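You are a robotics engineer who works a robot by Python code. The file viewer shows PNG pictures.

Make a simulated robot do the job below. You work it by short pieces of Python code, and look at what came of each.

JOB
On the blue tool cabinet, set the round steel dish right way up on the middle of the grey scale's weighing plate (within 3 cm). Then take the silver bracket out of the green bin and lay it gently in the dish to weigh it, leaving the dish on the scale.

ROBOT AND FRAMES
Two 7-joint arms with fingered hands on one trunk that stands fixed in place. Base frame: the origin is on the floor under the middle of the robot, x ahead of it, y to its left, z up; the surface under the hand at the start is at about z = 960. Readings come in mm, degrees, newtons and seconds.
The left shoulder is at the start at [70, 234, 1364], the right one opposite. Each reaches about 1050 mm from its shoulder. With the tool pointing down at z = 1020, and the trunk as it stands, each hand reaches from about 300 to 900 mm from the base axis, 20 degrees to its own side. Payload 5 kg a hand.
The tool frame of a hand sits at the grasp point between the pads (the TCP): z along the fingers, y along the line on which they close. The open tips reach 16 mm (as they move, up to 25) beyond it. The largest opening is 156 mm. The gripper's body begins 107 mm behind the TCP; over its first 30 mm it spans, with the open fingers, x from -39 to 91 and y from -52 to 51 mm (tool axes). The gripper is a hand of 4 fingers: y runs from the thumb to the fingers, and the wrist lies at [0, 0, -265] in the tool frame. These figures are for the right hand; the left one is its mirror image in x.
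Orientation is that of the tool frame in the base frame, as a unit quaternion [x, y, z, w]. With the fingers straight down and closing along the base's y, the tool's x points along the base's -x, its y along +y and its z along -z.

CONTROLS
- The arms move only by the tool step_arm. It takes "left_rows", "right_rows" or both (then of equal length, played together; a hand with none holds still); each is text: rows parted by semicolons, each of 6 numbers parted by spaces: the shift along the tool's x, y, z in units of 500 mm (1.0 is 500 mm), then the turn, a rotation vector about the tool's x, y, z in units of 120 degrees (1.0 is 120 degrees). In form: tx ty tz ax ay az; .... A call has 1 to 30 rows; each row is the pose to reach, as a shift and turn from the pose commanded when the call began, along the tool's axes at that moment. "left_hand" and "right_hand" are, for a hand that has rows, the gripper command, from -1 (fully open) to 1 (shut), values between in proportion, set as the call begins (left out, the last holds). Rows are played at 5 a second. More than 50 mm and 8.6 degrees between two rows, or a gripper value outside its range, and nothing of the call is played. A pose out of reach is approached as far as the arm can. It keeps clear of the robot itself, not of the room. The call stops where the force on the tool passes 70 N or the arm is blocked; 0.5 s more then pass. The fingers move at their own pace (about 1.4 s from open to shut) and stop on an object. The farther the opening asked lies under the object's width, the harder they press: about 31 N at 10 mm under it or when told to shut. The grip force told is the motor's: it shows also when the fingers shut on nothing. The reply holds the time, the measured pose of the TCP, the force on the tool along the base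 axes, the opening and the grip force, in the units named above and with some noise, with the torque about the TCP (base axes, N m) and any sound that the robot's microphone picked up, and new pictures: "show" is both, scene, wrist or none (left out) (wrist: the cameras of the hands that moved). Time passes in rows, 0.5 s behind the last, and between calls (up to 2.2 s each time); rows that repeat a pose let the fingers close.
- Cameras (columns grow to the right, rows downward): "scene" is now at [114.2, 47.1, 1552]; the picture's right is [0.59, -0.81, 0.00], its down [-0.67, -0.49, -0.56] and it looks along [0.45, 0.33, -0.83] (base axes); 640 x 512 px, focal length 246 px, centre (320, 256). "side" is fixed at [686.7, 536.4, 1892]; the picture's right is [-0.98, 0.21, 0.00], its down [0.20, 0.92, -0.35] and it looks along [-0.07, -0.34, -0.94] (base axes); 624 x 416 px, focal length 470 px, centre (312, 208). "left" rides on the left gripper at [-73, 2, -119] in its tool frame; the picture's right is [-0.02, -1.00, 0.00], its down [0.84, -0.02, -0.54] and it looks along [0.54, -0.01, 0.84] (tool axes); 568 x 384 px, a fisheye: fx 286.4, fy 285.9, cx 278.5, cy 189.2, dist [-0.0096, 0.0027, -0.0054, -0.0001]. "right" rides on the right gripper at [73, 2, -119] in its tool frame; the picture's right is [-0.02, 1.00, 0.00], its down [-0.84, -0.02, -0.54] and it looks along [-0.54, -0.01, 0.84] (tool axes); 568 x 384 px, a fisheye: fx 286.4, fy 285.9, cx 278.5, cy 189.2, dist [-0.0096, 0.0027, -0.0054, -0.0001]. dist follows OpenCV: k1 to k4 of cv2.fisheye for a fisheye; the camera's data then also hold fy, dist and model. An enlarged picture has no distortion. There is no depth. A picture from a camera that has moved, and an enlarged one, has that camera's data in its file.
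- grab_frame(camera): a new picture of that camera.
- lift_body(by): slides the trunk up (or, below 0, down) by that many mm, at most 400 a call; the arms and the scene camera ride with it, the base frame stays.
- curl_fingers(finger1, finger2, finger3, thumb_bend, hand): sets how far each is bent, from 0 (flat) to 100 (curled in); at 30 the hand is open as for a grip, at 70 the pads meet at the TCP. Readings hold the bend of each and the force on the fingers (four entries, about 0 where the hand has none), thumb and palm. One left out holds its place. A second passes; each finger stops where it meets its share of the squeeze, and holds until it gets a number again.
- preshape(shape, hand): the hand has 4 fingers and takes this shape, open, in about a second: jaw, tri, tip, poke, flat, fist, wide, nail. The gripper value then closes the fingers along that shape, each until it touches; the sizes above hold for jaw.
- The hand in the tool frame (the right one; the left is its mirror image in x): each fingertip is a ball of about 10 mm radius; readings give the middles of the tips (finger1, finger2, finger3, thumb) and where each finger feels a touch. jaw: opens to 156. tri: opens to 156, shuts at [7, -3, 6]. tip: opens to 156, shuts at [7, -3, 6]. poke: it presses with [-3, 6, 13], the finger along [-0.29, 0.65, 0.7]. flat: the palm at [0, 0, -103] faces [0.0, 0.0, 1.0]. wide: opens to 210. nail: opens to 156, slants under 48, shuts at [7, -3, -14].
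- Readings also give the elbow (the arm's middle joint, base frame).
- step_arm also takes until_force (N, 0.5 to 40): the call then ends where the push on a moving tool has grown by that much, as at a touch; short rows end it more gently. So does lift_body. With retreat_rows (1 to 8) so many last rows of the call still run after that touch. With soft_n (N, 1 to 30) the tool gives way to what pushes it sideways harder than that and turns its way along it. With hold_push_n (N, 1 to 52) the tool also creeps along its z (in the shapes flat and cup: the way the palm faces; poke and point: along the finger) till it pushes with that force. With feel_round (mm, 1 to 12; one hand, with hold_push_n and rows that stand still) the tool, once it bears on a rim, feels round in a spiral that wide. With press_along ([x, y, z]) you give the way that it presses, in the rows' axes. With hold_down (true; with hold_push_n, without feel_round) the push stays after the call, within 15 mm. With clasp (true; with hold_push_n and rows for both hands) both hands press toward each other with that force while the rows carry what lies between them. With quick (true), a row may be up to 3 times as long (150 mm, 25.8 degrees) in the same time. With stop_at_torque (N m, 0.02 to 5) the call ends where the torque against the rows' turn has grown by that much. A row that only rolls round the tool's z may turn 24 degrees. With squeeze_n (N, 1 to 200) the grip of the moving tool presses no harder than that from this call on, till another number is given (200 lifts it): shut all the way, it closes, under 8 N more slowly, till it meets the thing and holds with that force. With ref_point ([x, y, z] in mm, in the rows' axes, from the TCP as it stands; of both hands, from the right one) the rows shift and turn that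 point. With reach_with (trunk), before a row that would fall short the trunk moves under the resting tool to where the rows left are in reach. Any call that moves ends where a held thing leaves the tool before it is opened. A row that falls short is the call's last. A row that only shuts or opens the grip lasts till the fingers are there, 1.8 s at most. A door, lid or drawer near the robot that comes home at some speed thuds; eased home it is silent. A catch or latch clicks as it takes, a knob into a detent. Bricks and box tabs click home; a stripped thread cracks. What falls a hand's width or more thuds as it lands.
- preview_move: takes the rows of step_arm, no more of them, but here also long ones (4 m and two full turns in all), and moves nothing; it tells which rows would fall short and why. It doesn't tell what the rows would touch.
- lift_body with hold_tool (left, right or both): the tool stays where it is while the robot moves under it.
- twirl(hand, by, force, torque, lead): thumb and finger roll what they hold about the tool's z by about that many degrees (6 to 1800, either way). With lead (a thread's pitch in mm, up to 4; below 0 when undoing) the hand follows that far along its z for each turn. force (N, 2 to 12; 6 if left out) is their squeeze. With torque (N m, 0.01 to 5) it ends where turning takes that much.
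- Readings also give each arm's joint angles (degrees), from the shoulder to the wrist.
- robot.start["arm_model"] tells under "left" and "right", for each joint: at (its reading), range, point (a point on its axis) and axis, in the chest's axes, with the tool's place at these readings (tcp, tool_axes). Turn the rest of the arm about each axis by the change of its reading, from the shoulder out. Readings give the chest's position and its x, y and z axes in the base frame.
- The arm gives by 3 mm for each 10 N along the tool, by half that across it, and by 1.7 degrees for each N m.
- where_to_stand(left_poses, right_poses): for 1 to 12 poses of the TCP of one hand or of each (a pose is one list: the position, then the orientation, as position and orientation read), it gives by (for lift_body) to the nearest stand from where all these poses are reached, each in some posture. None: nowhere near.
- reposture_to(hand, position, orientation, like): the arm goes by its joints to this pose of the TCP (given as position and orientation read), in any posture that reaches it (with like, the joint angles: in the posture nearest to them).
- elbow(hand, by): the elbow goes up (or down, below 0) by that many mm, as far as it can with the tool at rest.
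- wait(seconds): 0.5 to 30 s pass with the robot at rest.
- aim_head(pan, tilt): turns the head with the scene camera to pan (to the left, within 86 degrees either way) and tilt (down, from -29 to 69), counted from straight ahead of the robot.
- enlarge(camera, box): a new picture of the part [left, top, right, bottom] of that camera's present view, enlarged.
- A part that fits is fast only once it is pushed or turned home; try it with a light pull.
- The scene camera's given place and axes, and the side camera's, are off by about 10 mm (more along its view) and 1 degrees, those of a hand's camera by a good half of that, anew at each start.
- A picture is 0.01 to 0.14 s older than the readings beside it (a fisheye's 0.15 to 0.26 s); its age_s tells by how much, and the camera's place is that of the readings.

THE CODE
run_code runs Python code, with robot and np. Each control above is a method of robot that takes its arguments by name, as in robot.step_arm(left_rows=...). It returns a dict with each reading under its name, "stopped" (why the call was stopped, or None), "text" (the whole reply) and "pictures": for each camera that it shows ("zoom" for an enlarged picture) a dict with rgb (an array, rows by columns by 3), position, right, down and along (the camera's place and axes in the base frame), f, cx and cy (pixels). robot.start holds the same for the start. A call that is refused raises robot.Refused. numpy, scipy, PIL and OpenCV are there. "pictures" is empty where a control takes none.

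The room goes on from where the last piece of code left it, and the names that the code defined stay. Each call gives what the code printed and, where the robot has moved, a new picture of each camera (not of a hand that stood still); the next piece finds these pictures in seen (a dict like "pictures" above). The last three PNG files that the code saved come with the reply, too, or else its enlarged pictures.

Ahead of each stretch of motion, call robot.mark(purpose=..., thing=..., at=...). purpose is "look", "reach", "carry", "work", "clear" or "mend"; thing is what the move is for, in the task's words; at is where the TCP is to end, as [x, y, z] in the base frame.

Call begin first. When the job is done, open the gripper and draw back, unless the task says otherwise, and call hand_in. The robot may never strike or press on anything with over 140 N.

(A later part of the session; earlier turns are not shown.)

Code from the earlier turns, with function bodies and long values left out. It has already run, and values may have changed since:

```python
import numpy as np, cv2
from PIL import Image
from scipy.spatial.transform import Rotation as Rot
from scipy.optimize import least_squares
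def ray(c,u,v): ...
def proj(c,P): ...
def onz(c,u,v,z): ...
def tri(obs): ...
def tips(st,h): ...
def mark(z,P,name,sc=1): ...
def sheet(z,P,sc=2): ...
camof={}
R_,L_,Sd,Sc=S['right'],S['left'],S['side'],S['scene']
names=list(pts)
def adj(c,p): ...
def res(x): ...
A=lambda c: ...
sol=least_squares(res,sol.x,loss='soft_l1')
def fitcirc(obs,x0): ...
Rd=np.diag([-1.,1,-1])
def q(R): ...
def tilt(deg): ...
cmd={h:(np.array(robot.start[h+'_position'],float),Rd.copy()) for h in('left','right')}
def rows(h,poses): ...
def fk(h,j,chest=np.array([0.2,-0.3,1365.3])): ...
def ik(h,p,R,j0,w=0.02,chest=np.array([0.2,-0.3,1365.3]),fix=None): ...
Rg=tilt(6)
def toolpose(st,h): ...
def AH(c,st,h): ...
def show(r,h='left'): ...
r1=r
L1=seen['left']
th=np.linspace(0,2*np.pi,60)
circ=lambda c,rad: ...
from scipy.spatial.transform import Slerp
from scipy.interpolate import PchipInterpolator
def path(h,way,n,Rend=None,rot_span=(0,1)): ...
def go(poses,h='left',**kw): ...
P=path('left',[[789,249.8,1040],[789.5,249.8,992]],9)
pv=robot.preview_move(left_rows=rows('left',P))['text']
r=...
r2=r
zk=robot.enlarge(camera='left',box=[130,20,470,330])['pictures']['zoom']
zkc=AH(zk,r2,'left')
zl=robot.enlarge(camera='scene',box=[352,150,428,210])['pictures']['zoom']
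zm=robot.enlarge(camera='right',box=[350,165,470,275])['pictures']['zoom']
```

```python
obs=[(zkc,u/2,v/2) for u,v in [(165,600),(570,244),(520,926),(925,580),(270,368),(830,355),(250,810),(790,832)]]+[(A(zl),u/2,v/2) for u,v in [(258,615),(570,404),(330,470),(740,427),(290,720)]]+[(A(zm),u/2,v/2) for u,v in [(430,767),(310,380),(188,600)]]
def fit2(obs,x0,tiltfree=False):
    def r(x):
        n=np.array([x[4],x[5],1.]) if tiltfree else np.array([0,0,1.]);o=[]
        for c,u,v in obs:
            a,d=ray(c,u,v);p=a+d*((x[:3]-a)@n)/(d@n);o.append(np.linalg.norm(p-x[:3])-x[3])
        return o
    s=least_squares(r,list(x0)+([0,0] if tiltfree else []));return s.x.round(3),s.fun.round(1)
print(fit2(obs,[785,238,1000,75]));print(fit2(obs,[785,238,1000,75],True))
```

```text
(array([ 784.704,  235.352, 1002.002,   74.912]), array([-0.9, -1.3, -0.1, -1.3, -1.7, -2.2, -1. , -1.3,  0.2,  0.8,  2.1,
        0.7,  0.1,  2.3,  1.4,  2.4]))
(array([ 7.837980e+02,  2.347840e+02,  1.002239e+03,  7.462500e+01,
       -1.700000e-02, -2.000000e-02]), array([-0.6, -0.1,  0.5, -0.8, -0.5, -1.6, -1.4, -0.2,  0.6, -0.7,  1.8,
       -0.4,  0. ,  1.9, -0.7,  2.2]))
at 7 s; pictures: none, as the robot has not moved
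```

```python
robot.mark(purpose='reach',thing='round steel dish',at=[784,238,992])
r=go(path('left',[[784,238,992]],3))
r=go([cmd['left']]*2,left_hand=1,squeeze_n=12)
```

```text
stopped None t 8.0
  position [784.7, 238.4, 991.5]
  orientation [0.0, 0.999, -0.001, 0.052]
  contact_force [0.4, 1.4, -0.3]
  ft_torque [0.02, -0.02, 0.0]
  finger_gap 156.1
  grip_force 0.1
  finger forces [0.5, 0.0, 0.0, 0.0, 0.0, 0.0]
  fingertips [[-22.2, 88.3, 5.8], [22.3, 87.3, 6.3], [21.3, -86.6, 7.2], [-22.1, -87.7, 7.3]]
  joint angles [64.0, 31.2, -54.1, 55.4, -121.8, 88.2, -74.0]
  elbow [363.1, 392.3, 1242.1]
  chest [1.0, -0.0, 1363.6]
  left_touch: [[-21.2, 77.5, -8.3], -, -, -]
stopped None t 10.5
  position [785.1, 238.8, 991.1]
  orientation [-0.001, 0.999, 0.0, 0.053]
  contact_force [0.4, 0.9, -0.2]
  ft_torque [0.08, -0.07, 0.05]
  finger_gap 135.9
  grip_force 11.7
  finger forces [10.9, 11.8, 12.7, 0.0, 8.3, 0.1]
  fingertips [[-22.0, 83.6, 8.4], [21.6, 79.2, 7.3], [21.6, -67.8, 7.2], [-21.1, -71.8, 8.3]]
  joint angles [64.0, 31.2, -54.1, 55.3, -121.9, 88.2, -73.9]
  elbow [363.1, 392.3, 1242.1]
  chest [0.9, 0.1, 1363.6]
  left_touch: [[-21.1, 76.3, -7.1], [19.9, 74.7, -13.0], [22.0, -63.6, -4.2], [-20.7, -67.3, -8.5]]
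at 10 s; pictures: scene, left, side
```

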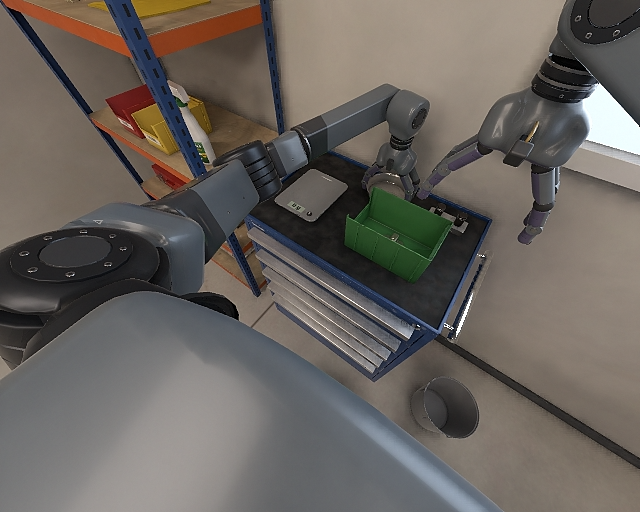

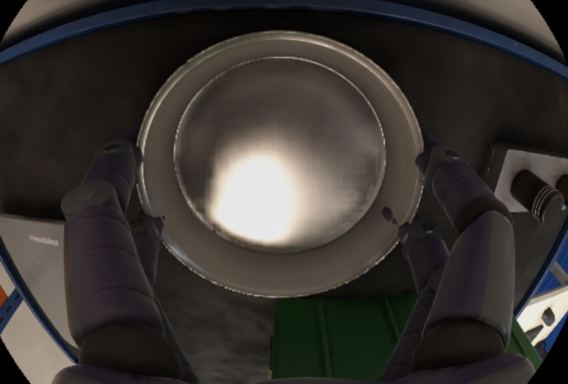

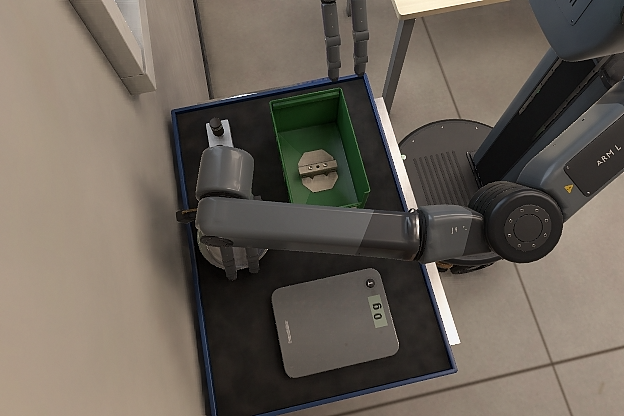

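```python
robot.mark(purpose='carry',thing='round steel dish',at=[637,444,1012])
P=path('left',[[784,243,1030],[775,300,1062],[735,385,1068],[665,436,1056],[637,444,1027]],20)
print(np.array([p for p,_ in P]).round(0))
pv=robot.preview_move(left_rows=rows('left',P))['text'];print(pv)
if pv.startswith('every row'):
    r=go(P)
```

```text
[[ 784.  238.  995.]
 [ 784.  238. 1003.]
 [ 784.  240. 1014.]
 [ 784.  242. 1027.]
 [ 784.  249. 1038.]
 [ 781.  265. 1050.]
 [ 777.  288. 1059.]
 [ 772.  310. 1063.]
 [ 764.  333. 1065.]
 [ 754.  356. 1067.]
 [ 741.  377. 1068.]
 [ 726.  395. 1068.]
 [ 708.  410. 1066.]
 [ 689.  424. 1062.]
 [ 673.  433. 1058.]
 [ 660.  438. 1053.]
 [ 650.  441. 1044.]
 [ 643.  443. 1035.]
 [ 639.  444. 1029.]
 [ 637.  444. 1027.]]
every row is in reach
left fingertips at the last pose, as now bent (base frame): [[660.0, 527.0, 1021.0], [616.0, 523.0, 1018.0], [616.0, 376.0, 1018.0], [660.0, 372.0, 1021.0]]
stopped None t 15.1
  position [635.9, 444.6, 1026.4]
  orientation [-0.001, 0.999, -0.001, 0.052]
  contact_force [0.6, -0.3, -3.3]
  ft_torque [-0.02, 0.0, 0.01]
  finger_gap 135.0
  grip_force 12.1
  finger forces [11.0, 10.9, 12.9, 0.1, 8.8, 0.0]
  fingertips [[-22.0, 83.6, 8.4], [22.0, 78.0, 7.2], [21.6, -67.8, 7.2], [-21.5, -72.0, 7.2]]
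  joint angles [48.5, 68.3, -46.4, 83.8, -105.4, 86.7, -80.3]
  elbow [200.1, 552.8, 1283.5]
  chest [1.4, 0.2, 1363.6]
  left_touch: [[-20.8, 76.0, -7.8], [19.9, 74.3, -12.6], [21.0, -63.3, -3.9], [-20.0, -67.1, -8.2]]
at 15 s; pictures: scene, left, side
```

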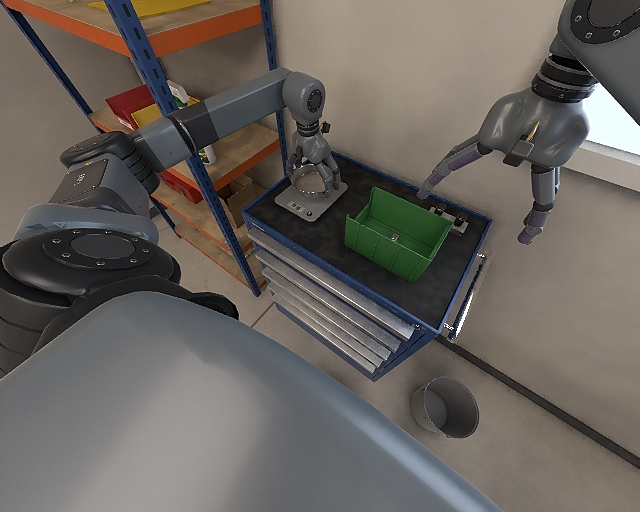

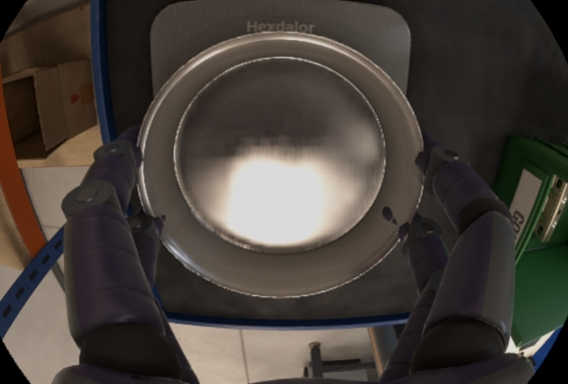

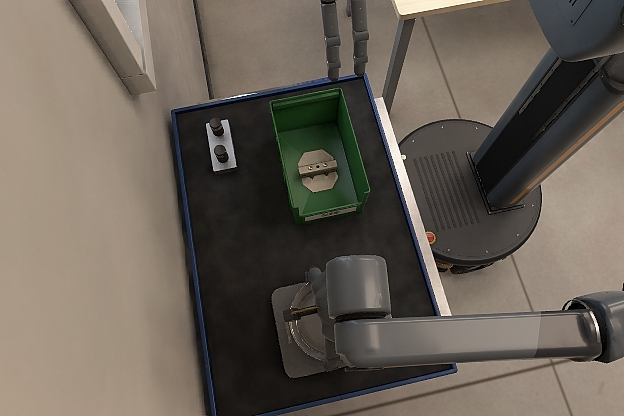

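```python
P=[(np.array([637,444,z]),Rg) for z in (1022,1018,1015,1013,1011.5,1010,1008.5,1007)]
r=go(P,until_force=3)
zl=robot.enlarge(camera='scene',box=[265,155,365,235])['pictures']['zoom']
```

```text
stopped stopped in row 8 (left hand): the force on the tool changed by as much as was asked; the commanded pose now lies on the row's line, as far along as the tool got t 17.5
  position [638.6, 442.7, 1009.4]
  orientation [-0.001, 0.999, -0.001, 0.053]
  contact_force [-1.3, -0.9, -1.7]
  ft_torque [0.01, -0.09, -0.03]
  finger_gap 135.3
  grip_force 11.7
  finger forces [10.4, 10.9, 12.8, 0.0, 9.5, 0.1]
  fingertips [[-21.3, 83.0, 7.5], [22.0, 78.0, 7.2], [21.6, -67.8, 7.2], [-22.2, -73.0, 8.5]]
  joint angles [47.4, 67.9, -46.9, 83.4, -105.8, 84.9, -80.3]
  elbow [200.1, 549.9, 1276.1]
  chest [1.0, 0.1, 1363.5]
  left_touch: [[-20.8, 76.4, -8.0], [20.5, 73.8, -12.8], [20.9, -64.1, -3.9], [-19.6, -66.6, -8.4]]
at 17 s; pictures: scene, left, side, 042_zoom.png
```

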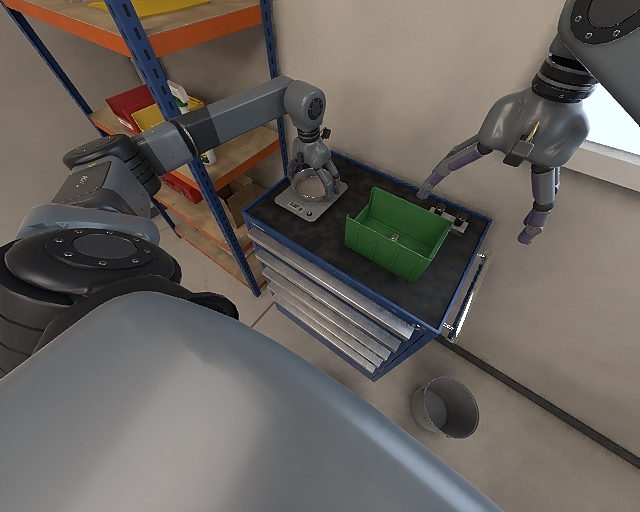

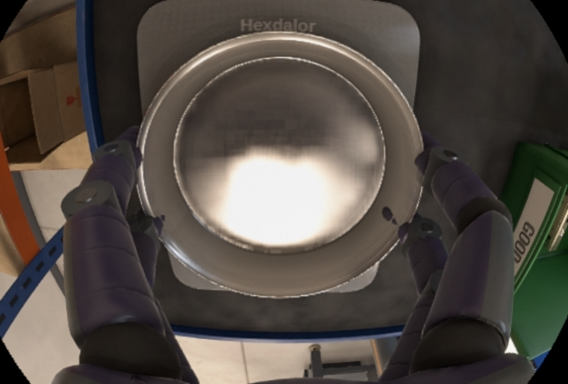

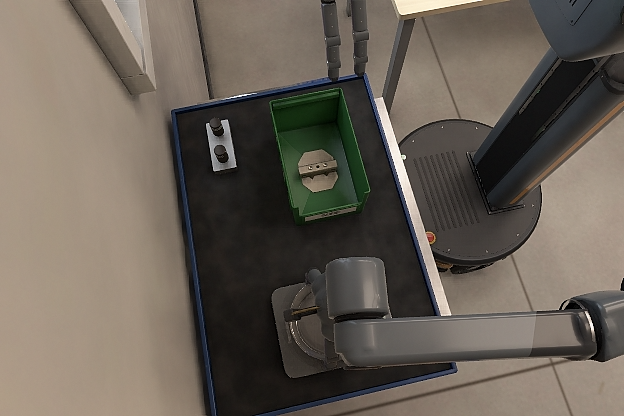

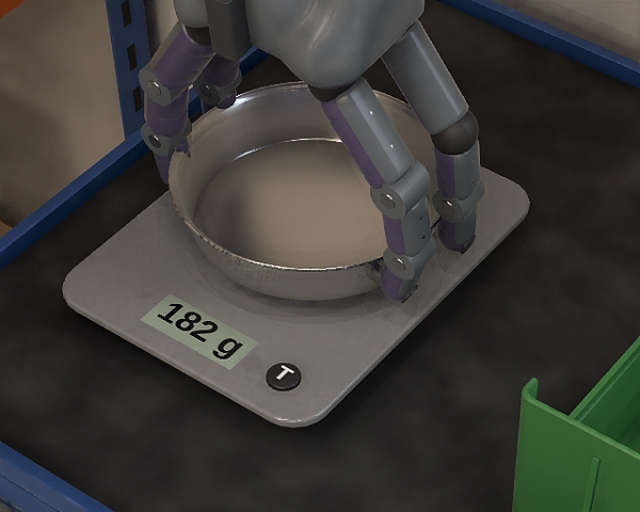

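```python
robot.mark(purpose='clear',thing='round steel dish',at=[637,447,1065])
p0=np.array([637,444,1009.]);cmd['left']=(p0,Rg)
P=[(p0+np.array(d),Rg) for d in [(0,0,0),(0,3,2),(0,4,6),(0,4,11),(0,4,17),(0,4,24),(0,4,33),(0,4,44),(0,3,56)]]
r=go(P,left_hand=-1)
zl=robot.enlarge(camera='scene',box=[265,155,365,235])['pictures']['zoom']
cmd['left']=(np.array(r['left_position'],float),Rg)
PL=path('left',[[630,410,1120],[605,290,1160],[592,170,1158],[591,129,1125]],18,Rend=Rd)
PR=path('right',[[520,-200,1253]],11);PR=PR+[PR[-1]]*7
print(robot.preview_move(left_rows=rows('left',PL+[([591,129,1050],Rd),([591,129,985],Rd)]),right_rows=rows('right',PR+[PR[-1]]*2))['text'])
```

```text
stopped None t 20.7
  position [637.3, 446.6, 1065.9]
  orientation [-0.001, 0.999, -0.001, 0.052]
  contact_force [-0.9, -0.4, 0.6]
  ft_torque [-0.02, -0.02, 0.01]
  finger_gap 155.8
  grip_force 0.1
  finger forces [0.1, 0.0, 0.0, 0.1, 0.1, 0.0]
  fingertips [[-21.5, 88.0, 7.5], [21.7, 87.6, 6.3], [22.2, -87.3, 5.0], [-21.7, -86.8, 7.3]]
  joint angles [51.2, 68.9, -45.1, 84.6, -104.7, 90.7, -80.3]
  elbow [199.7, 553.5, 1288.4]
  chest [1.0, -0.0, 1363.6]
every row is in reach
left fingertips at the last pose, as now bent (base frame): [[613.0, 217.0, 977.0], [569.0, 217.0, 978.0], [569.0, 42.0, 978.0], [613.0, 42.0, 977.0]]
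right fingertips at the last pose, as now bent (base frame): [[498.0, -112.0, 1248.0], [542.0, -112.0, 1248.0], [542.0, -286.0, 1248.0], [498.0, -286.0, 1248.0]]
at 21 s; pictures: scene, left, side, 045_zoom.png
```

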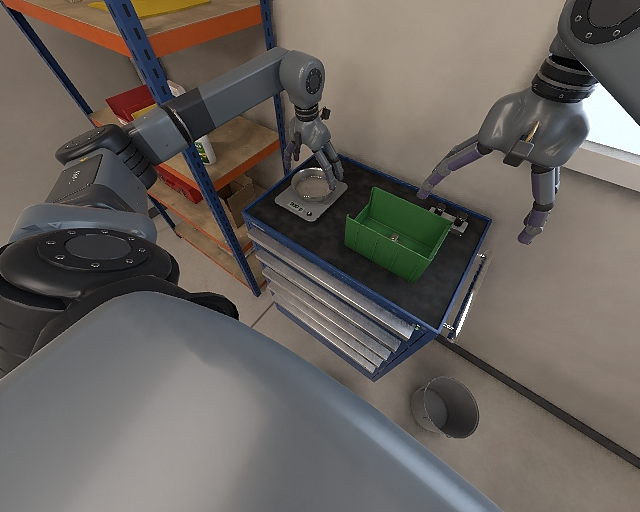

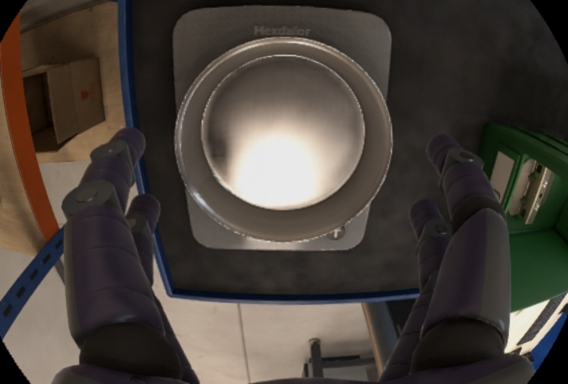

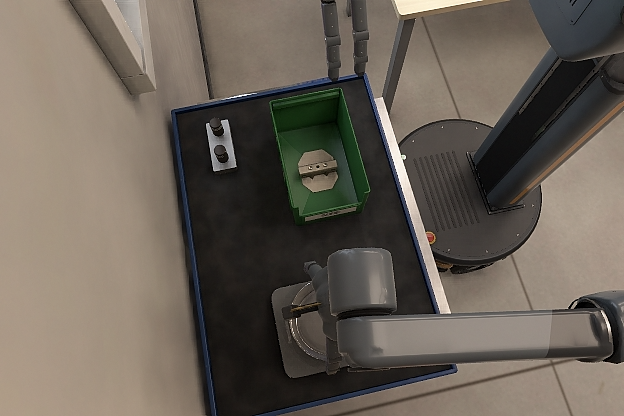

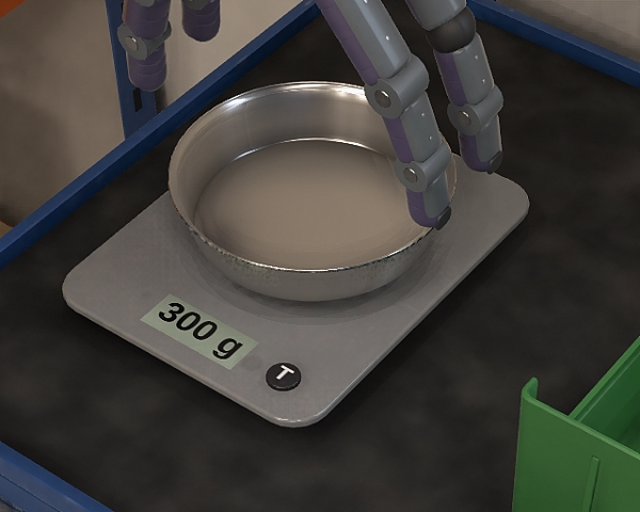

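```python
r3=r;camof[id(zl)]='scene';L3=AH(seen['left'],r3,'left')
obs=[(A(zl),u,v) for u,v in [(168,177),(300,82),(325,271),(457,178),(205,110),(210,240),(400,254)]]+[(L3,u,v) for u,v in [(175,140),(284,37),(393,140),(284,241),(205,70),(365,68)]]
print(fit2(obs,[637,449,1020,75]))
print('table corner',tri([(A(Sd),400,18),(A(L_),521,182)]))
zt=robot.enlarge(camera='left',box=[490,230,568,340])['pictures']['zoom']
zt=robot.enlarge(camera='side',box=[370,0,624,120])['pictures']['zoom']
jr=np.array(r['right_joint angles'])
for p in ([520,-200,1253],[540,-190,1230]):
    j,e=ik('right',np.array(p),Rd,jr);print(j.round(0),round(e,1),fk('right',j)[2][3].round(0))
```

```text
(array([ 640.073,  447.663, 1020.855,   74.848]), array([ 0.8,  0.3,  0.6,  0.2,  3. , -1.5,  2.1, -0.6, -1.3, -0.6, -1.9,
       -1.4,  0.3]))
table corner (array([ 188.4, -459.5,  689.1]), [0.8, 0.8])
[  77.   57.  -53.  125.   99. -115.  -22.] 0.0 [ 282. -514. 1335.]
[  76.   55.  -56.  123.   95. -113.  -24.] 0.0 [ 293. -505. 1327.]
at 21 s; pictures: 048_zoom.png, 049_zoom.png
```

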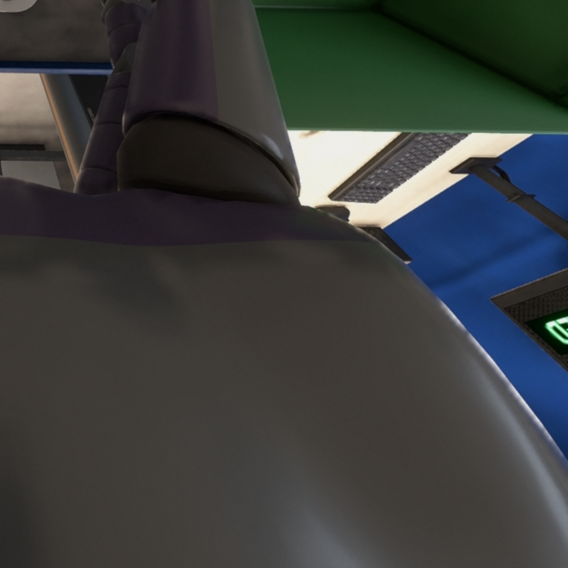

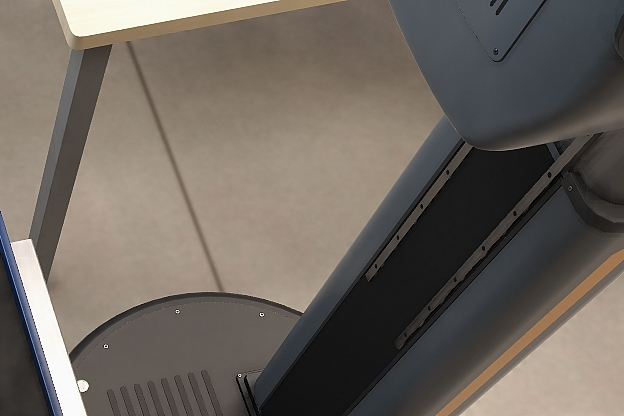

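```python
cmd['left']=(np.array([637,447,1065.]),Rg)
PL=path('left',[[630,415,1112],[605,290,1145],[592,165,1135],[591,130,1095],[591,129,1055]],22,Rend=Rd,rot_span=(0.1,0.8))
PR=path('right',[[530,-190,1245]],11);PR=PR+[PR[-1]]*11
print(np.hstack([np.array([p for p,_ in PL]),np.array([p for p,_ in PR])]).round(0))
pv=robot.preview_move(left_rows=rows('left',PL),right_rows=rows('right',PR))['text'];print(pv)
if pv.startswith('every row'):
    robot.mark(purpose='reach',thing='silver bracket',at=[591,129,986])
    r=robot.step_arm(left_rows=rows('left',PL),right_rows=rows('right',PR),left_hand=0.52)
    cmd['left']=PL[-1];cmd['right']=PR[-1];show(r);show(r,'right')
```

```text
[[ 6.370e+02  4.460e+02  1.067e+03  5.340e+02 -1.000e+00  1.253e+03]
 [ 6.360e+02  4.430e+02  1.074e+03  5.340e+02 -1.400e+01  1.252e+03]
 [ 6.350e+02  4.370e+02  1.085e+03  5.340e+02 -3.200e+01  1.252e+03]
 [ 6.330e+02  4.290e+02  1.098e+03  5.330e+02 -5.500e+01  1.251e+03]
 [ 6.310e+02  4.170e+02  1.110e+03  5.320e+02 -8.000e+01  1.250e+03]
 [ 6.270e+02  4.020e+02  1.119e+03  5.320e+02 -1.070e+02  1.248e+03]
 [ 6.230e+02  3.820e+02  1.127e+03  5.310e+02 -1.320e+02  1.247e+03]
 [ 6.170e+02  3.580e+02  1.135e+03  5.310e+02 -1.550e+02  1.246e+03]
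 [ 6.120e+02  3.310e+02  1.141e+03  5.300e+02 -1.730e+02  1.246e+03]
 [ 6.070e+02  3.020e+02  1.145e+03  5.300e+02 -1.860e+02  1.245e+03]
 [ 6.030e+02  2.750e+02  1.145e+03  5.300e+02 -1.900e+02  1.245e+03]
 [ 5.990e+02  2.460e+02  1.144e+03  5.300e+02 -1.900e+02  1.245e+03]
 [ 5.960e+02  2.170e+02  1.142e+03  5.300e+02 -1.900e+02  1.245e+03]
 [ 5.940e+02  1.910e+02  1.139e+03  5.300e+02 -1.900e+02  1.245e+03]
 [ 5.920e+02  1.690e+02  1.136e+03  5.300e+02 -1.900e+02  1.245e+03]
 [ 5.910e+02  1.490e+02  1.126e+03  5.300e+02 -1.900e+02  1.245e+03]
 [ 5.910e+02  1.340e+02  1.108e+03  5.300e+02 -1.900e+02  1.245e+03]
 [ 5.910e+02  1.300e+02  1.091e+03  5.300e+02 -1.900e+02  1.245e+03]
 [ 5.910e+02  1.290e+02  1.077e+03  5.300e+02 -1.900e+02  1.245e+03]
 [ 5.910e+02  1.290e+02  1.065e+03  5.300e+02 -1.900e+02  1.245e+03]
 [ 5.910e+02  1.290e+02  1.058e+03  5.300e+02 -1.900e+02  1.245e+03]
 [ 5.910e+02  1.290e+02  1.055e+03  5.300e+02 -1.900e+02  1.245e+03]]
every row is in reach
left fingertips at the last pose, as now bent (base frame): [[613.0, 217.0, 1048.0], [569.0, 217.0, 1049.0], [569.0, 42.0, 1049.0], [613.0, 42.0, 1048.0]]
right fingertips at the last pose, as now bent (base frame): [[508.0, -102.0, 1240.0], [552.0, -102.0, 1240.0], [552.0, -276.0, 1240.0], [508.0, -276.0, 1240.0]]
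stopped None t 25.3
  position [591.5, 128.3, 1056.5]
  orientation [-0.001, 1.0, 0.0, 0.0]
  contact_force [-0.8, 0.5, 0.3]
  ft_torque [0.02, -0.02, -0.01]
  finger_gap 36.9
  grip_force 0.1
  finger forces [0.1, 0.1, 0.0, 0.0, 0.1, 0.1]
  fingertips [[-22.4, 27.2, 5.8], [22.1, 28.0, 5.9], [22.2, -28.2, 6.2], [-22.0, -29.0, 7.1]]
  joint angles [65.7, 43.7, -64.9, 94.8, -106.8, 98.8, -43.8]
  elbow [324.1, 457.7, 1264.6]
  chest [-0.6, -0.3, 1367.5]
stopped None t 25.3
  position [530.0, -188.9, 1244.8]
  orientation [0.001, 1.0, -0.001, 0.0]
  contact_force [-0.5, -0.5, 0.5]
  ft_torque [-0.01, 0.01, 0.01]
  finger_gap 156.0
  grip_force 0.1
  finger forces [0.0, 0.1, 0.0, 0.0, 0.0, 0.1]
  fingertips [[22.5, 86.6, 6.2], [-21.8, 87.1, 6.0], [-22.6, -86.9, 5.7], [22.1, -86.7, 6.3]]
  joint angles [94.9, 59.3, -74.2, 123.3, 103.4, -105.2, -23.9]
  elbow [273.9, -521.2, 1390.6]
  chest [-0.6, -0.3, 1367.5]
at 25 s; pictures: scene, right, left, side
```

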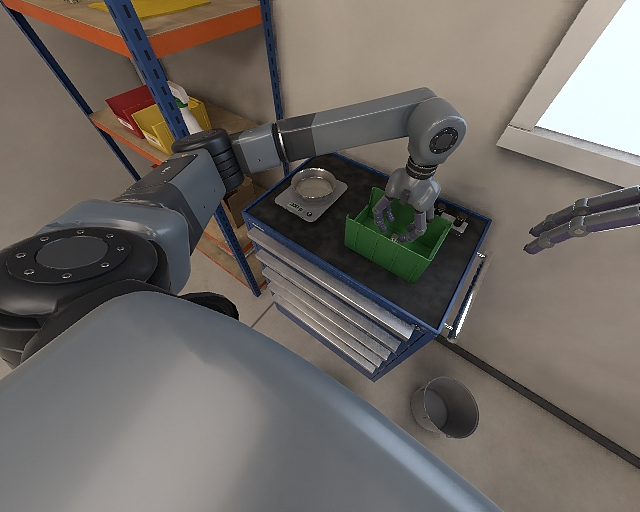

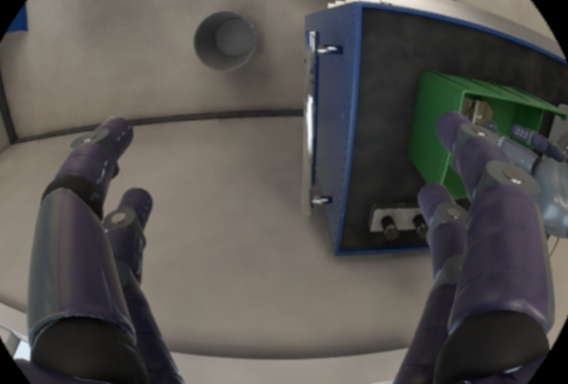

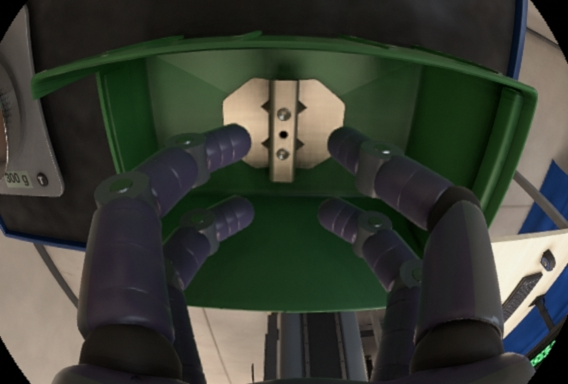

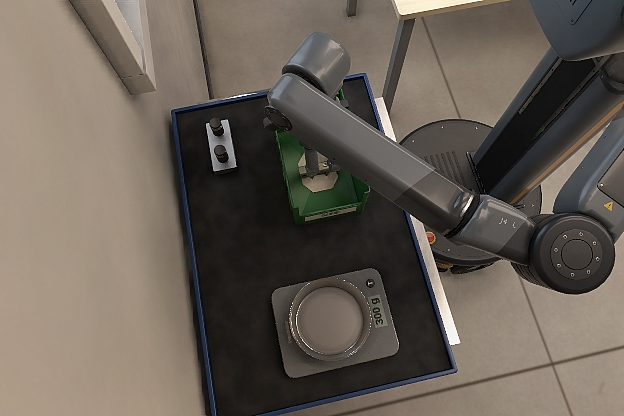

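```python
r4=r;L4=AH(seen['left'],r4,'left')
zn=robot.enlarge(camera='left',box=[214,62,354,202])['pictures']['zoom'];znc=AH(zn,r4,'left')
BP=np.array([sol.x[24+3*i:27+3*i] for i in range(len(names))])
Image.fromarray(sheet(znc,np.vstack([BP,tips(r4,'left'),[[631.8,121.6,983],[550.4,121.2,983],[632.2,137,983],[550.4,136.7,983]]]),2)).save('a.png')
edge=np.array([[x,y,1083] for x in (519,664) for y in np.linspace(13,246,12)])
Image.fromarray(sheet(L4,np.vstack([edge,tips(r4,'left')]),2)).save('b.png')
zo=robot.enlarge(camera='scene',box=[340,150,470,290])['pictures']['zoom'];camof[id(zo)]='scene'
Image.fromarray(sheet(A(zo),np.vstack([edge,tips(r4,'left')]),2)).save('c.png')
```

```text
at 25 s; pictures: a.png, b.png, c.png
```

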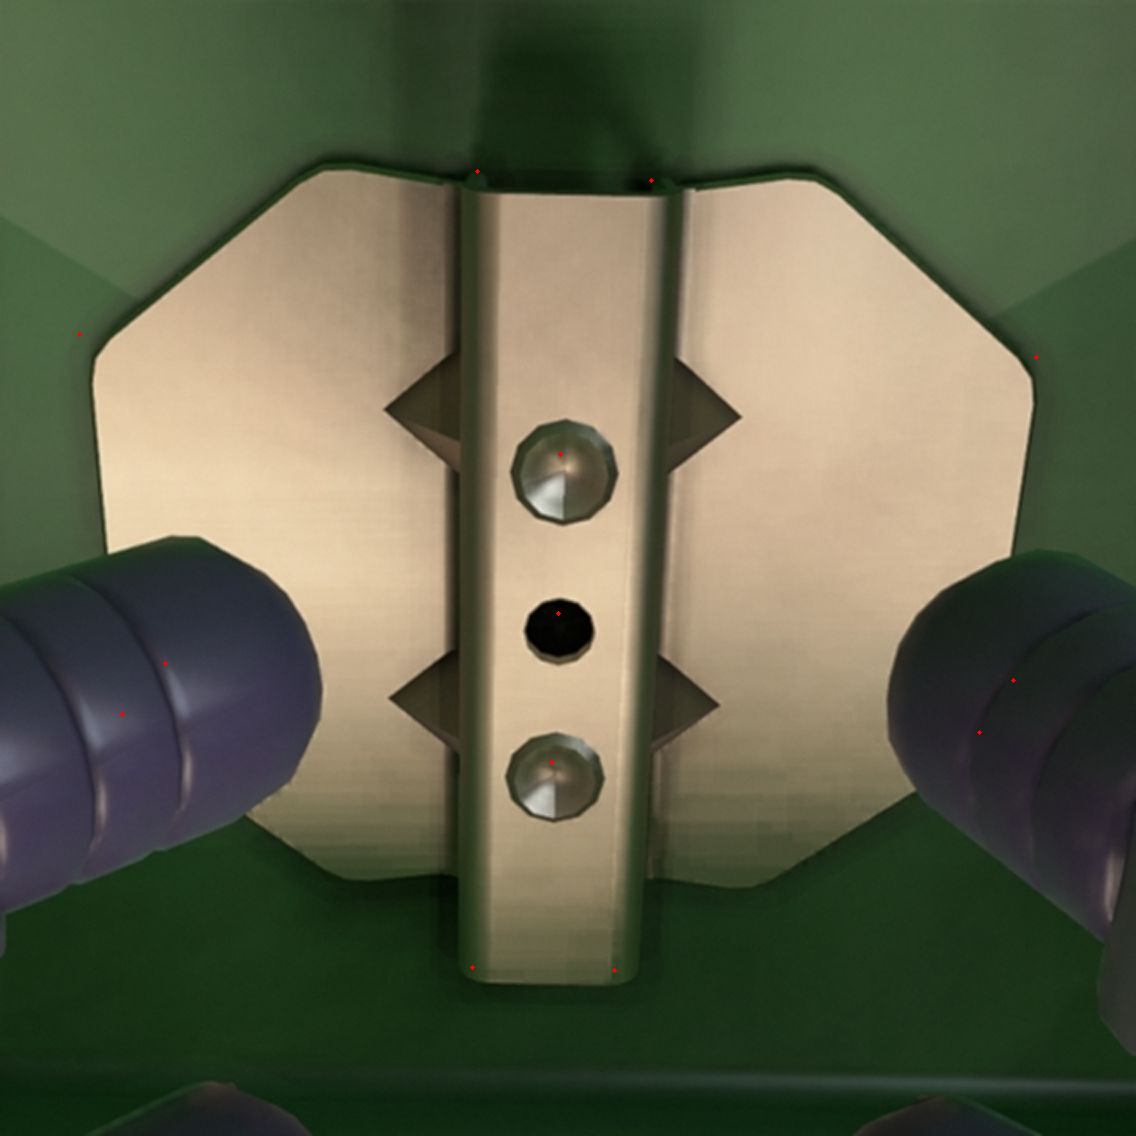

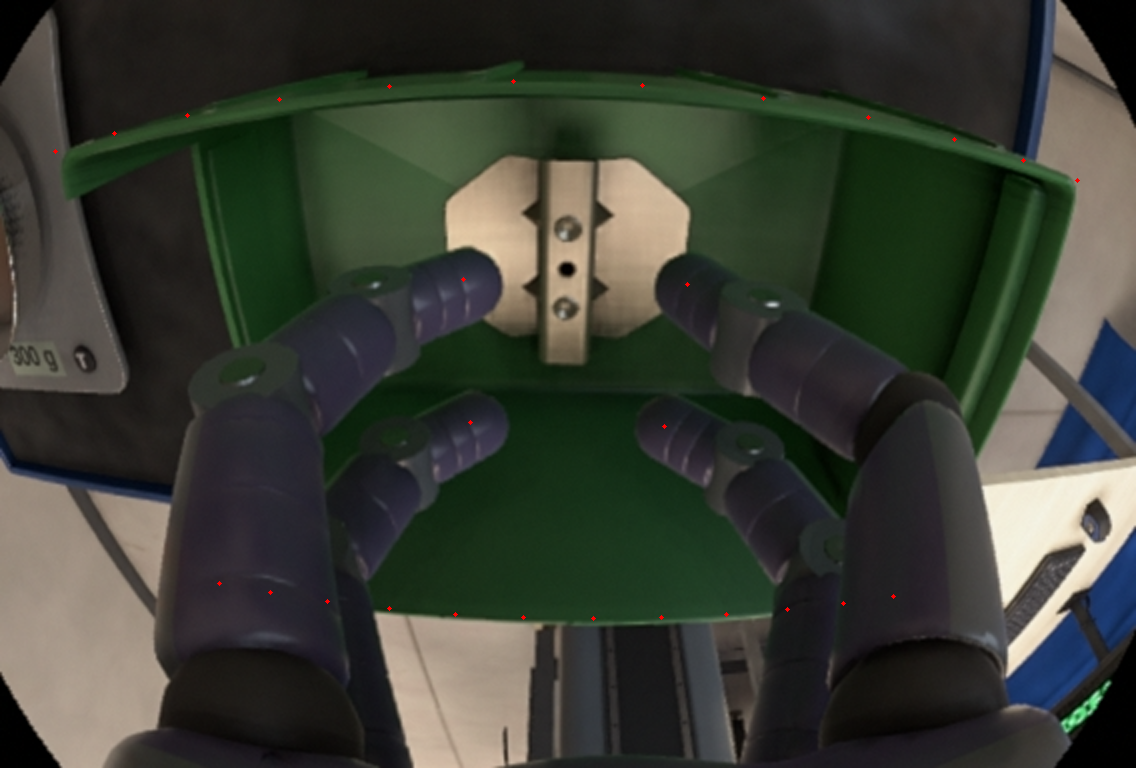

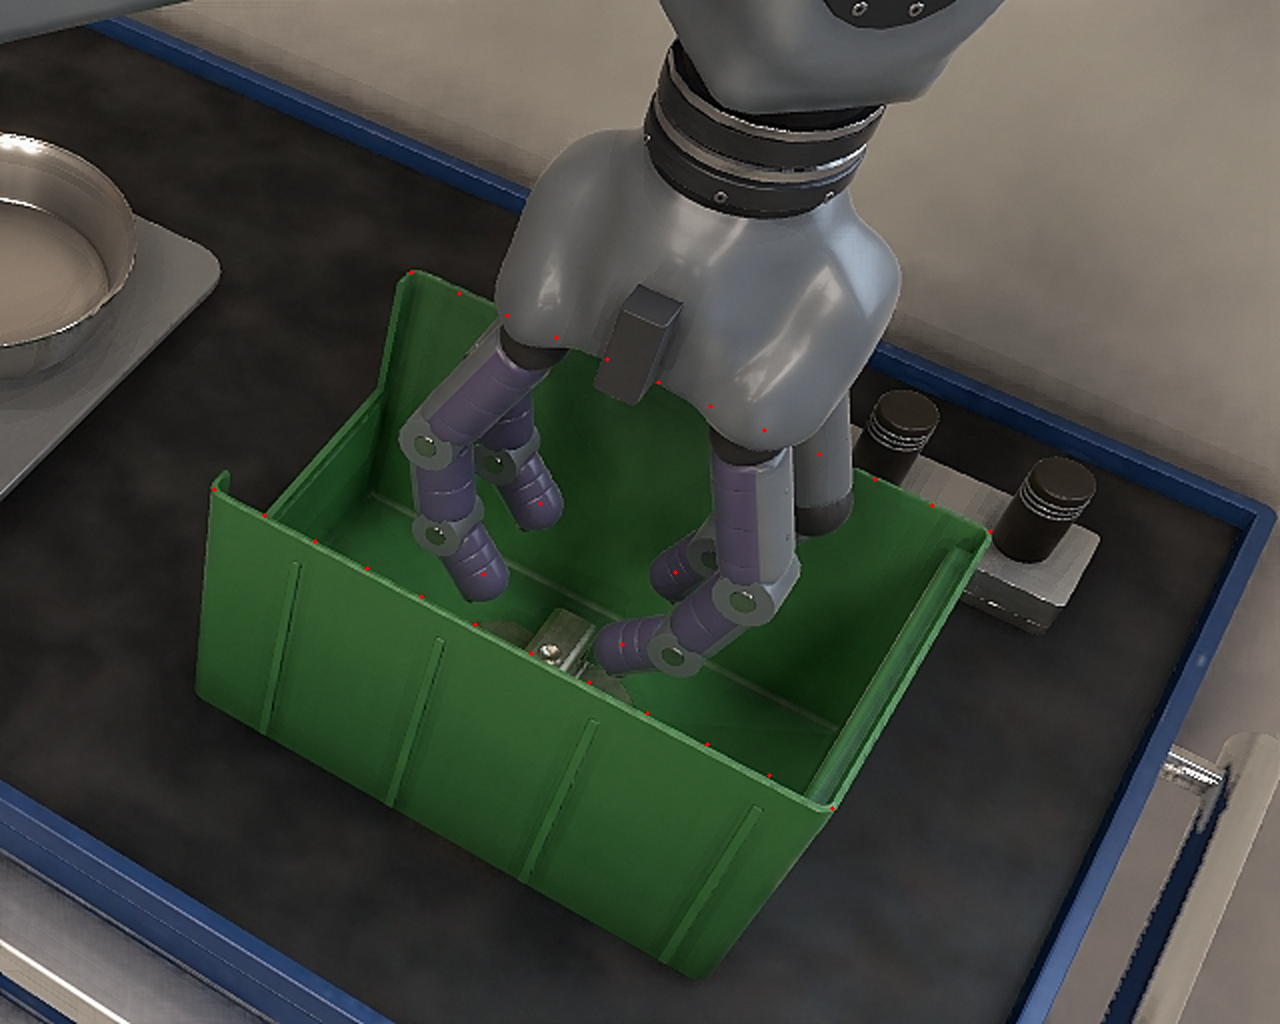

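```python
P=[(np.array([590.3,128.7,z]),Rd) for z in (1050,1040,1030,1020,1010,1000,992,986,983,981)]
r=go(P,until_force=3)
```

```text
stopped stopped in row 10 (left hand): the force on the tool changed by as much as was asked; the commanded pose now lies on the row's line, as far along as the tool got t 29.2
  position [590.4, 128.4, 983.0]
  orientation [-0.001, 1.0, 0.0, 0.001]
  contact_force [-0.4, 0.0, 2.0]
  ft_torque [0.03, -0.03, 0.01]
  finger_gap 38.9
  grip_force 0.0
  finger forces [0.7, 0.1, 0.0, 0.0, 0.0, 0.0]
  fingertips [[-22.4, 27.2, 5.8], [22.1, 28.0, 5.9], [22.2, -28.2, 6.2], [-21.9, -28.3, 5.6]]
  joint angles [61.1, 43.5, -67.9, 93.0, -110.6, 92.2, -44.9]
  elbow [318.7, 451.0, 1245.0]
  chest [-0.7, -0.3, 1367.5]
  left_touch: [[-21.7, 27.0, 17.8], -, -, -]
at 29 s; pictures: scene, left, side
```

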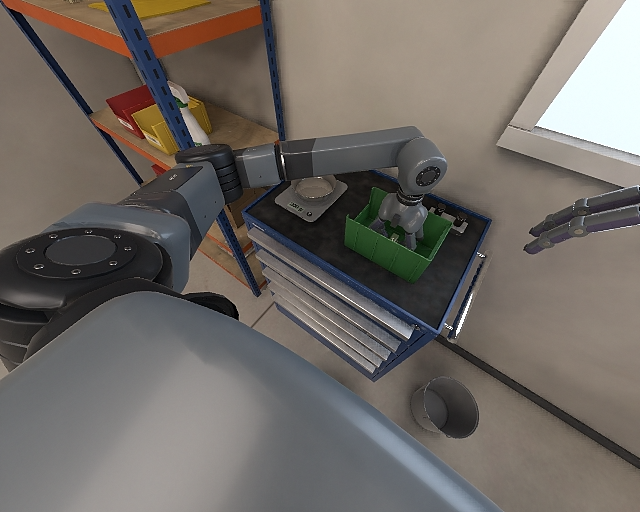

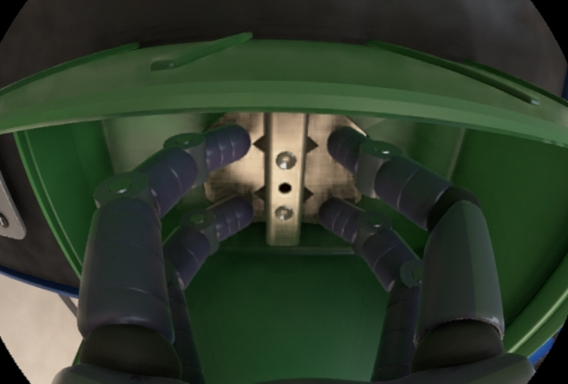

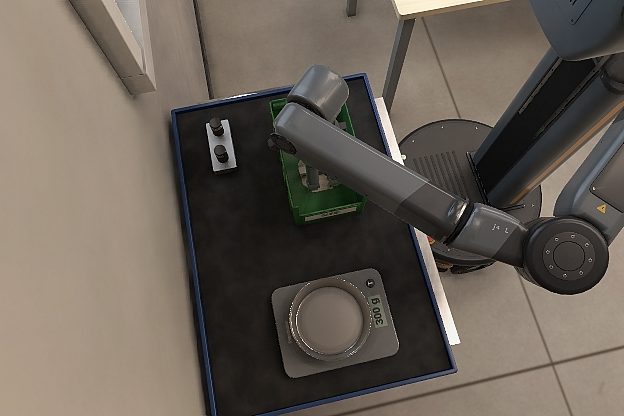

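```python
cmd['left']=(np.array([590.3,128.7,982.6]),Rd)
r=go([(np.array([590.3,128.7,983.4]),Rd)]*3,left_hand=1,squeeze_n=16)
zn=robot.enlarge(camera='left',box=[195,100,375,260])['pictures']['zoom']
```

```text
stopped None t 30.9
  position [591.6, 128.5, 986.4]
  orientation [-0.001, 1.0, 0.001, 0.0]
  contact_force [0.4, 1.3, 2.1]
  ft_torque [0.19, 0.1, -0.03]
  finger_gap 16.4
  grip_force 15.9
  finger forces [16.5, 14.6, 15.6, 0.1, 11.3, 0.0]
  fingertips [[-22.3, 18.7, 5.1], [21.4, 17.3, 5.9], [22.2, -18.2, 6.3], [-21.4, -15.6, 6.2]]
  joint angles [61.2, 43.4, -67.8, 92.8, -110.5, 92.5, -44.9]
  elbow [317.1, 454.6, 1243.3]
  chest [-0.8, -0.2, 1367.5]
  left_touch: [[-17.6, 15.5, 14.8], [17.8, 14.3, 13.8], [19.1, -14.3, 12.2], [-21.2, -9.7, 6.7]]
at 31 s; pictures: scene, left, side, 058_zoom.png
```

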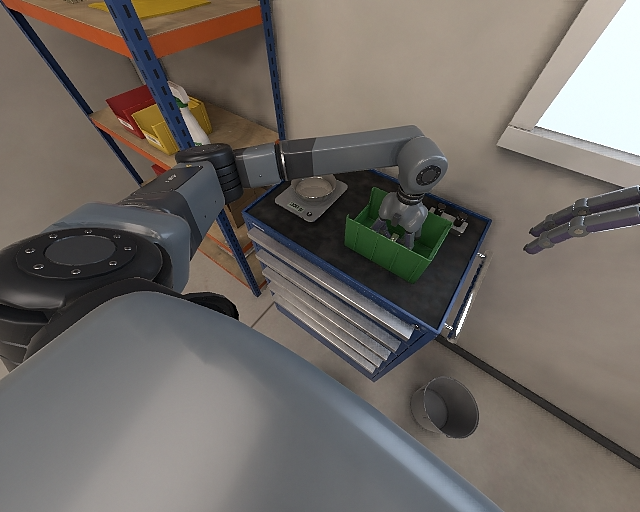

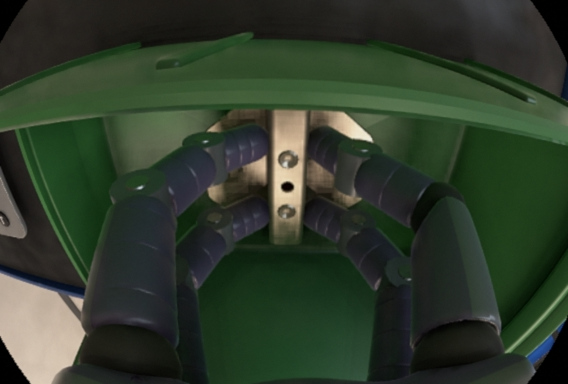

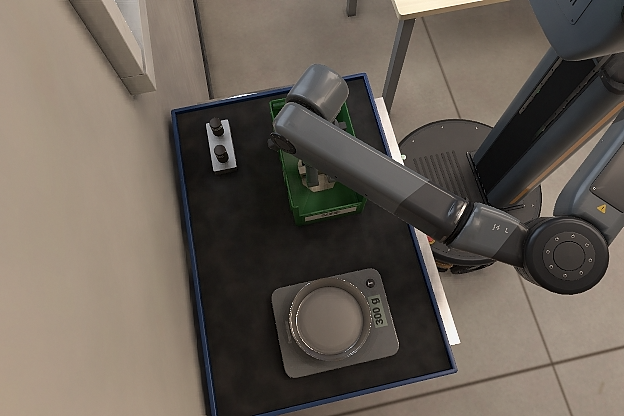

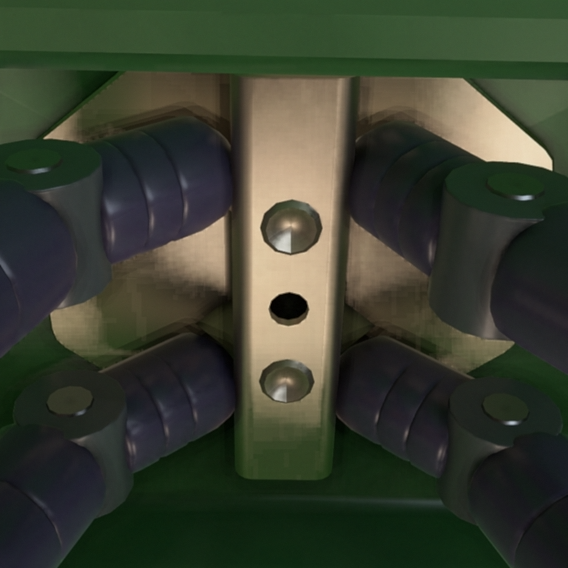

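```python
robot.mark(purpose='carry',thing='silver bracket',at=[640,448,1006])
r5=r;L5=AH(seen['left'],r5,'left')
r=go([(np.array([590.5,128.7,z]),Rd) for z in (987,992,998,1004,1008)])
zn2=robot.enlarge(camera='left',box=[195,100,375,260])['pictures']['zoom']
```

```text
stopped None t 32.3
  position [590.5, 127.9, 1009.3]
  orientation [-0.002, 1.0, 0.0, 0.001]
  contact_force [0.3, -1.1, -1.8]
  ft_torque [0.04, -0.04, 0.0]
  finger_gap 16.3
  grip_force 15.9
  finger forces [15.4, 13.5, 15.4, 0.0, 11.6, 0.0]
  fingertips [[-22.3, 18.7, 5.1], [21.4, 17.3, 5.9], [22.2, -18.2, 6.3], [-21.4, -15.6, 6.2]]
  joint angles [62.7, 43.7, -66.9, 93.9, -109.2, 94.4, -44.4]
  elbow [322.8, 454.0, 1251.5]
  chest [-0.4, -0.3, 1367.5]
  left_touch: [[-19.3, 13.7, 13.2], [19.2, 11.7, 9.2], [19.1, -12.9, 11.9], [-21.9, -8.7, 6.2]]
at 32 s; pictures: scene, left, side, 061_zoom.png
```

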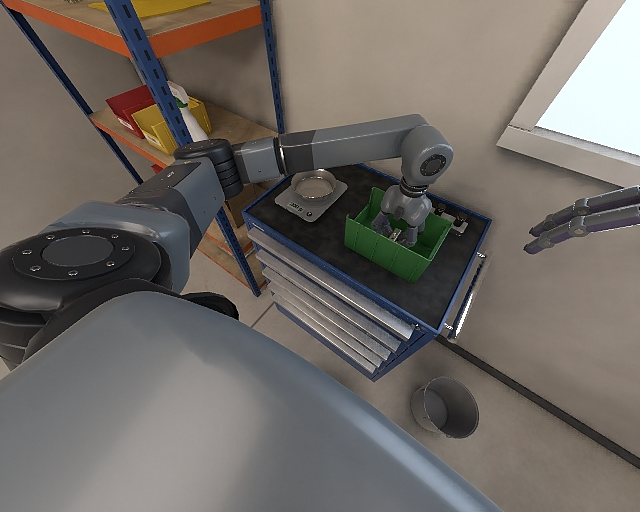

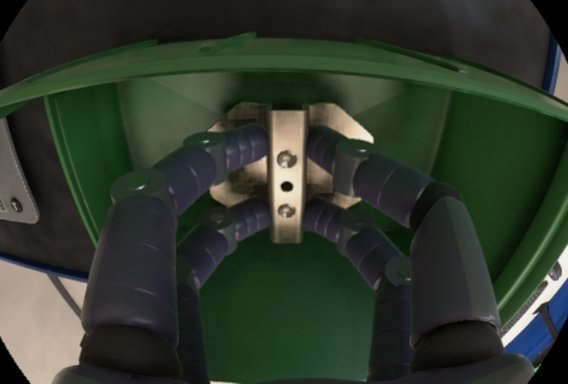

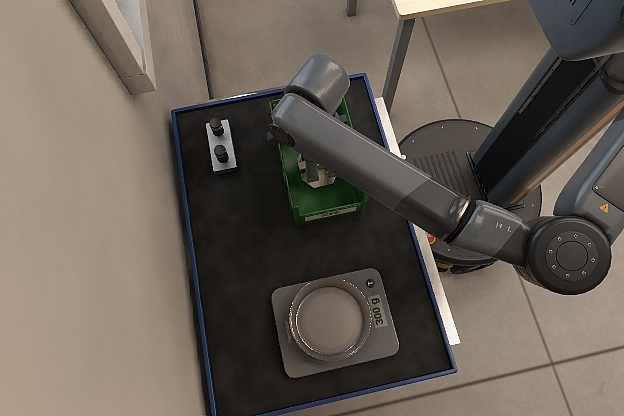

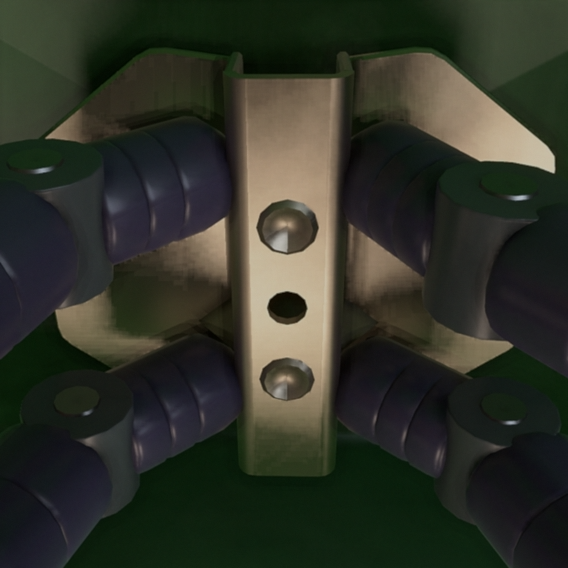

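```python
r6=r
def onx(c,u,v,x):
    o,d=ray(c,u,v);return o+d*(x-o[0])/d[0]
for u,v in [(435,534),(425,445),(672,655),(743,602)]: print((onx(A(zo),u/2,v/2,558.5)-np.array(r4['left_position'])).round(1))
L6=AH(seen['left'],r6,'left')
for u,v in [(203,141),(131,187),(360,148),(441,190)]: print((onx(L6,u,v,590.5+33)-np.array(r6['left_position'])).round(1))
for u,v in [(187,143),(117,186),(380,152)]: print((onx(L4,u,v,591.5+33)-np.array(r4['left_position'])).round(1))
z=AH(zn2,r6,'left')
for u,v in [(287,307),(287,227),(287,379)]: print((onz(z,u,v,1009.3-0)-np.array(r6['left_position'])).round(1))
```

```text
[-33.   46.4  13.8]
[-33.   58.5  51.9]
[-33.  -46.8  12.7]
[-33.  -59.7  50.5]
[33.  37.3 20.1]
[33.  53.1 55.2]
[ 33.  -25.3  23.2]
[ 33.  -47.3  52.7]
[33.  40.5 22.5]
[33.  55.5 55.4]
[ 33.  -35.9  26.6]
[-0.6  2.   0. ]
[14.9  2.6  0. ]
[-16.3   1.4   0. ]
at 32 s; pictures: none, as the robot has not moved
```

```python
P=path('left',[[591,131,1075],[592,160,1128],[600,270,1145],[628,405,1125],[639,444,1085],[640,447.5,1052]],26)
print(np.array([p for p,_ in P]).round(0).astype(int).tolist())
pv=robot.preview_move(left_rows=rows('left',P))['text'];print(pv)
if pv.startswith('every row'):
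    r=go(P);r7=r
    zk=robot.enlarge(camera='left',box=[150,10,420,280])['pictures']['zoom'];zkc=AH(zk,r7,'left')
    Image.fromarray(sheet(zkc,circ([640,447.7,1020.5],75),2)).save('a.png')
```

```text
[[591, 129, 1010], [591, 129, 1016], [591, 129, 1026], [591, 129, 1039], [591, 130, 1054], [591, 131, 1072], [591, 135, 1092], [592, 146, 1115], [592, 161, 1129], [593, 181, 1135], [595, 207, 1140], [597, 236, 1143], [600, 265, 1145], [603, 292, 1144], [608, 320, 1142], [614, 346, 1139], [619, 371, 1134], [625, 392, 1129], [629, 410, 1123], [634, 428, 1110], [638, 440, 1095], [639, 445, 1082], [640, 446, 1070], [640, 447, 1061], [640, 447, 1054], [640, 447, 1052]]
every row is in reach
left fingertips at the last pose, as now bent (base frame): [[662.0, 466.0, 1046.0], [618.0, 465.0, 1046.0], [618.0, 430.0, 1046.0], [662.0, 432.0, 1046.0]]
stopped None t 37.7
  position [640.2, 447.2, 1051.3]
  orientation [-0.001, 1.0, 0.0, 0.001]
  contact_force [0.2, -0.2, -1.4]
  ft_torque [0.01, 0.01, -0.01]
  finger_gap 16.3
  grip_force 15.7
  finger forces [15.4, 13.3, 15.9, 0.0, 11.6, 0.0]
  fingertips [[-22.3, 18.7, 5.1], [22.4, 16.3, 6.3], [21.9, -16.8, 6.4], [-21.4, -15.6, 6.2]]
  joint angles [62.7, 66.1, -59.4, 77.5, -101.7, 92.8, -81.6]
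  elbow [227.2, 543.2, 1303.3]
  chest [-0.4, -0.1, 1367.5]
  left_touch: [[-19.0, 13.9, 10.9], [19.3, 11.1, 9.4], [20.0, -12.8, 12.4], [-22.3, -9.2, 6.4]]
at 38 s; pictures: scene, left, side, a.png
```

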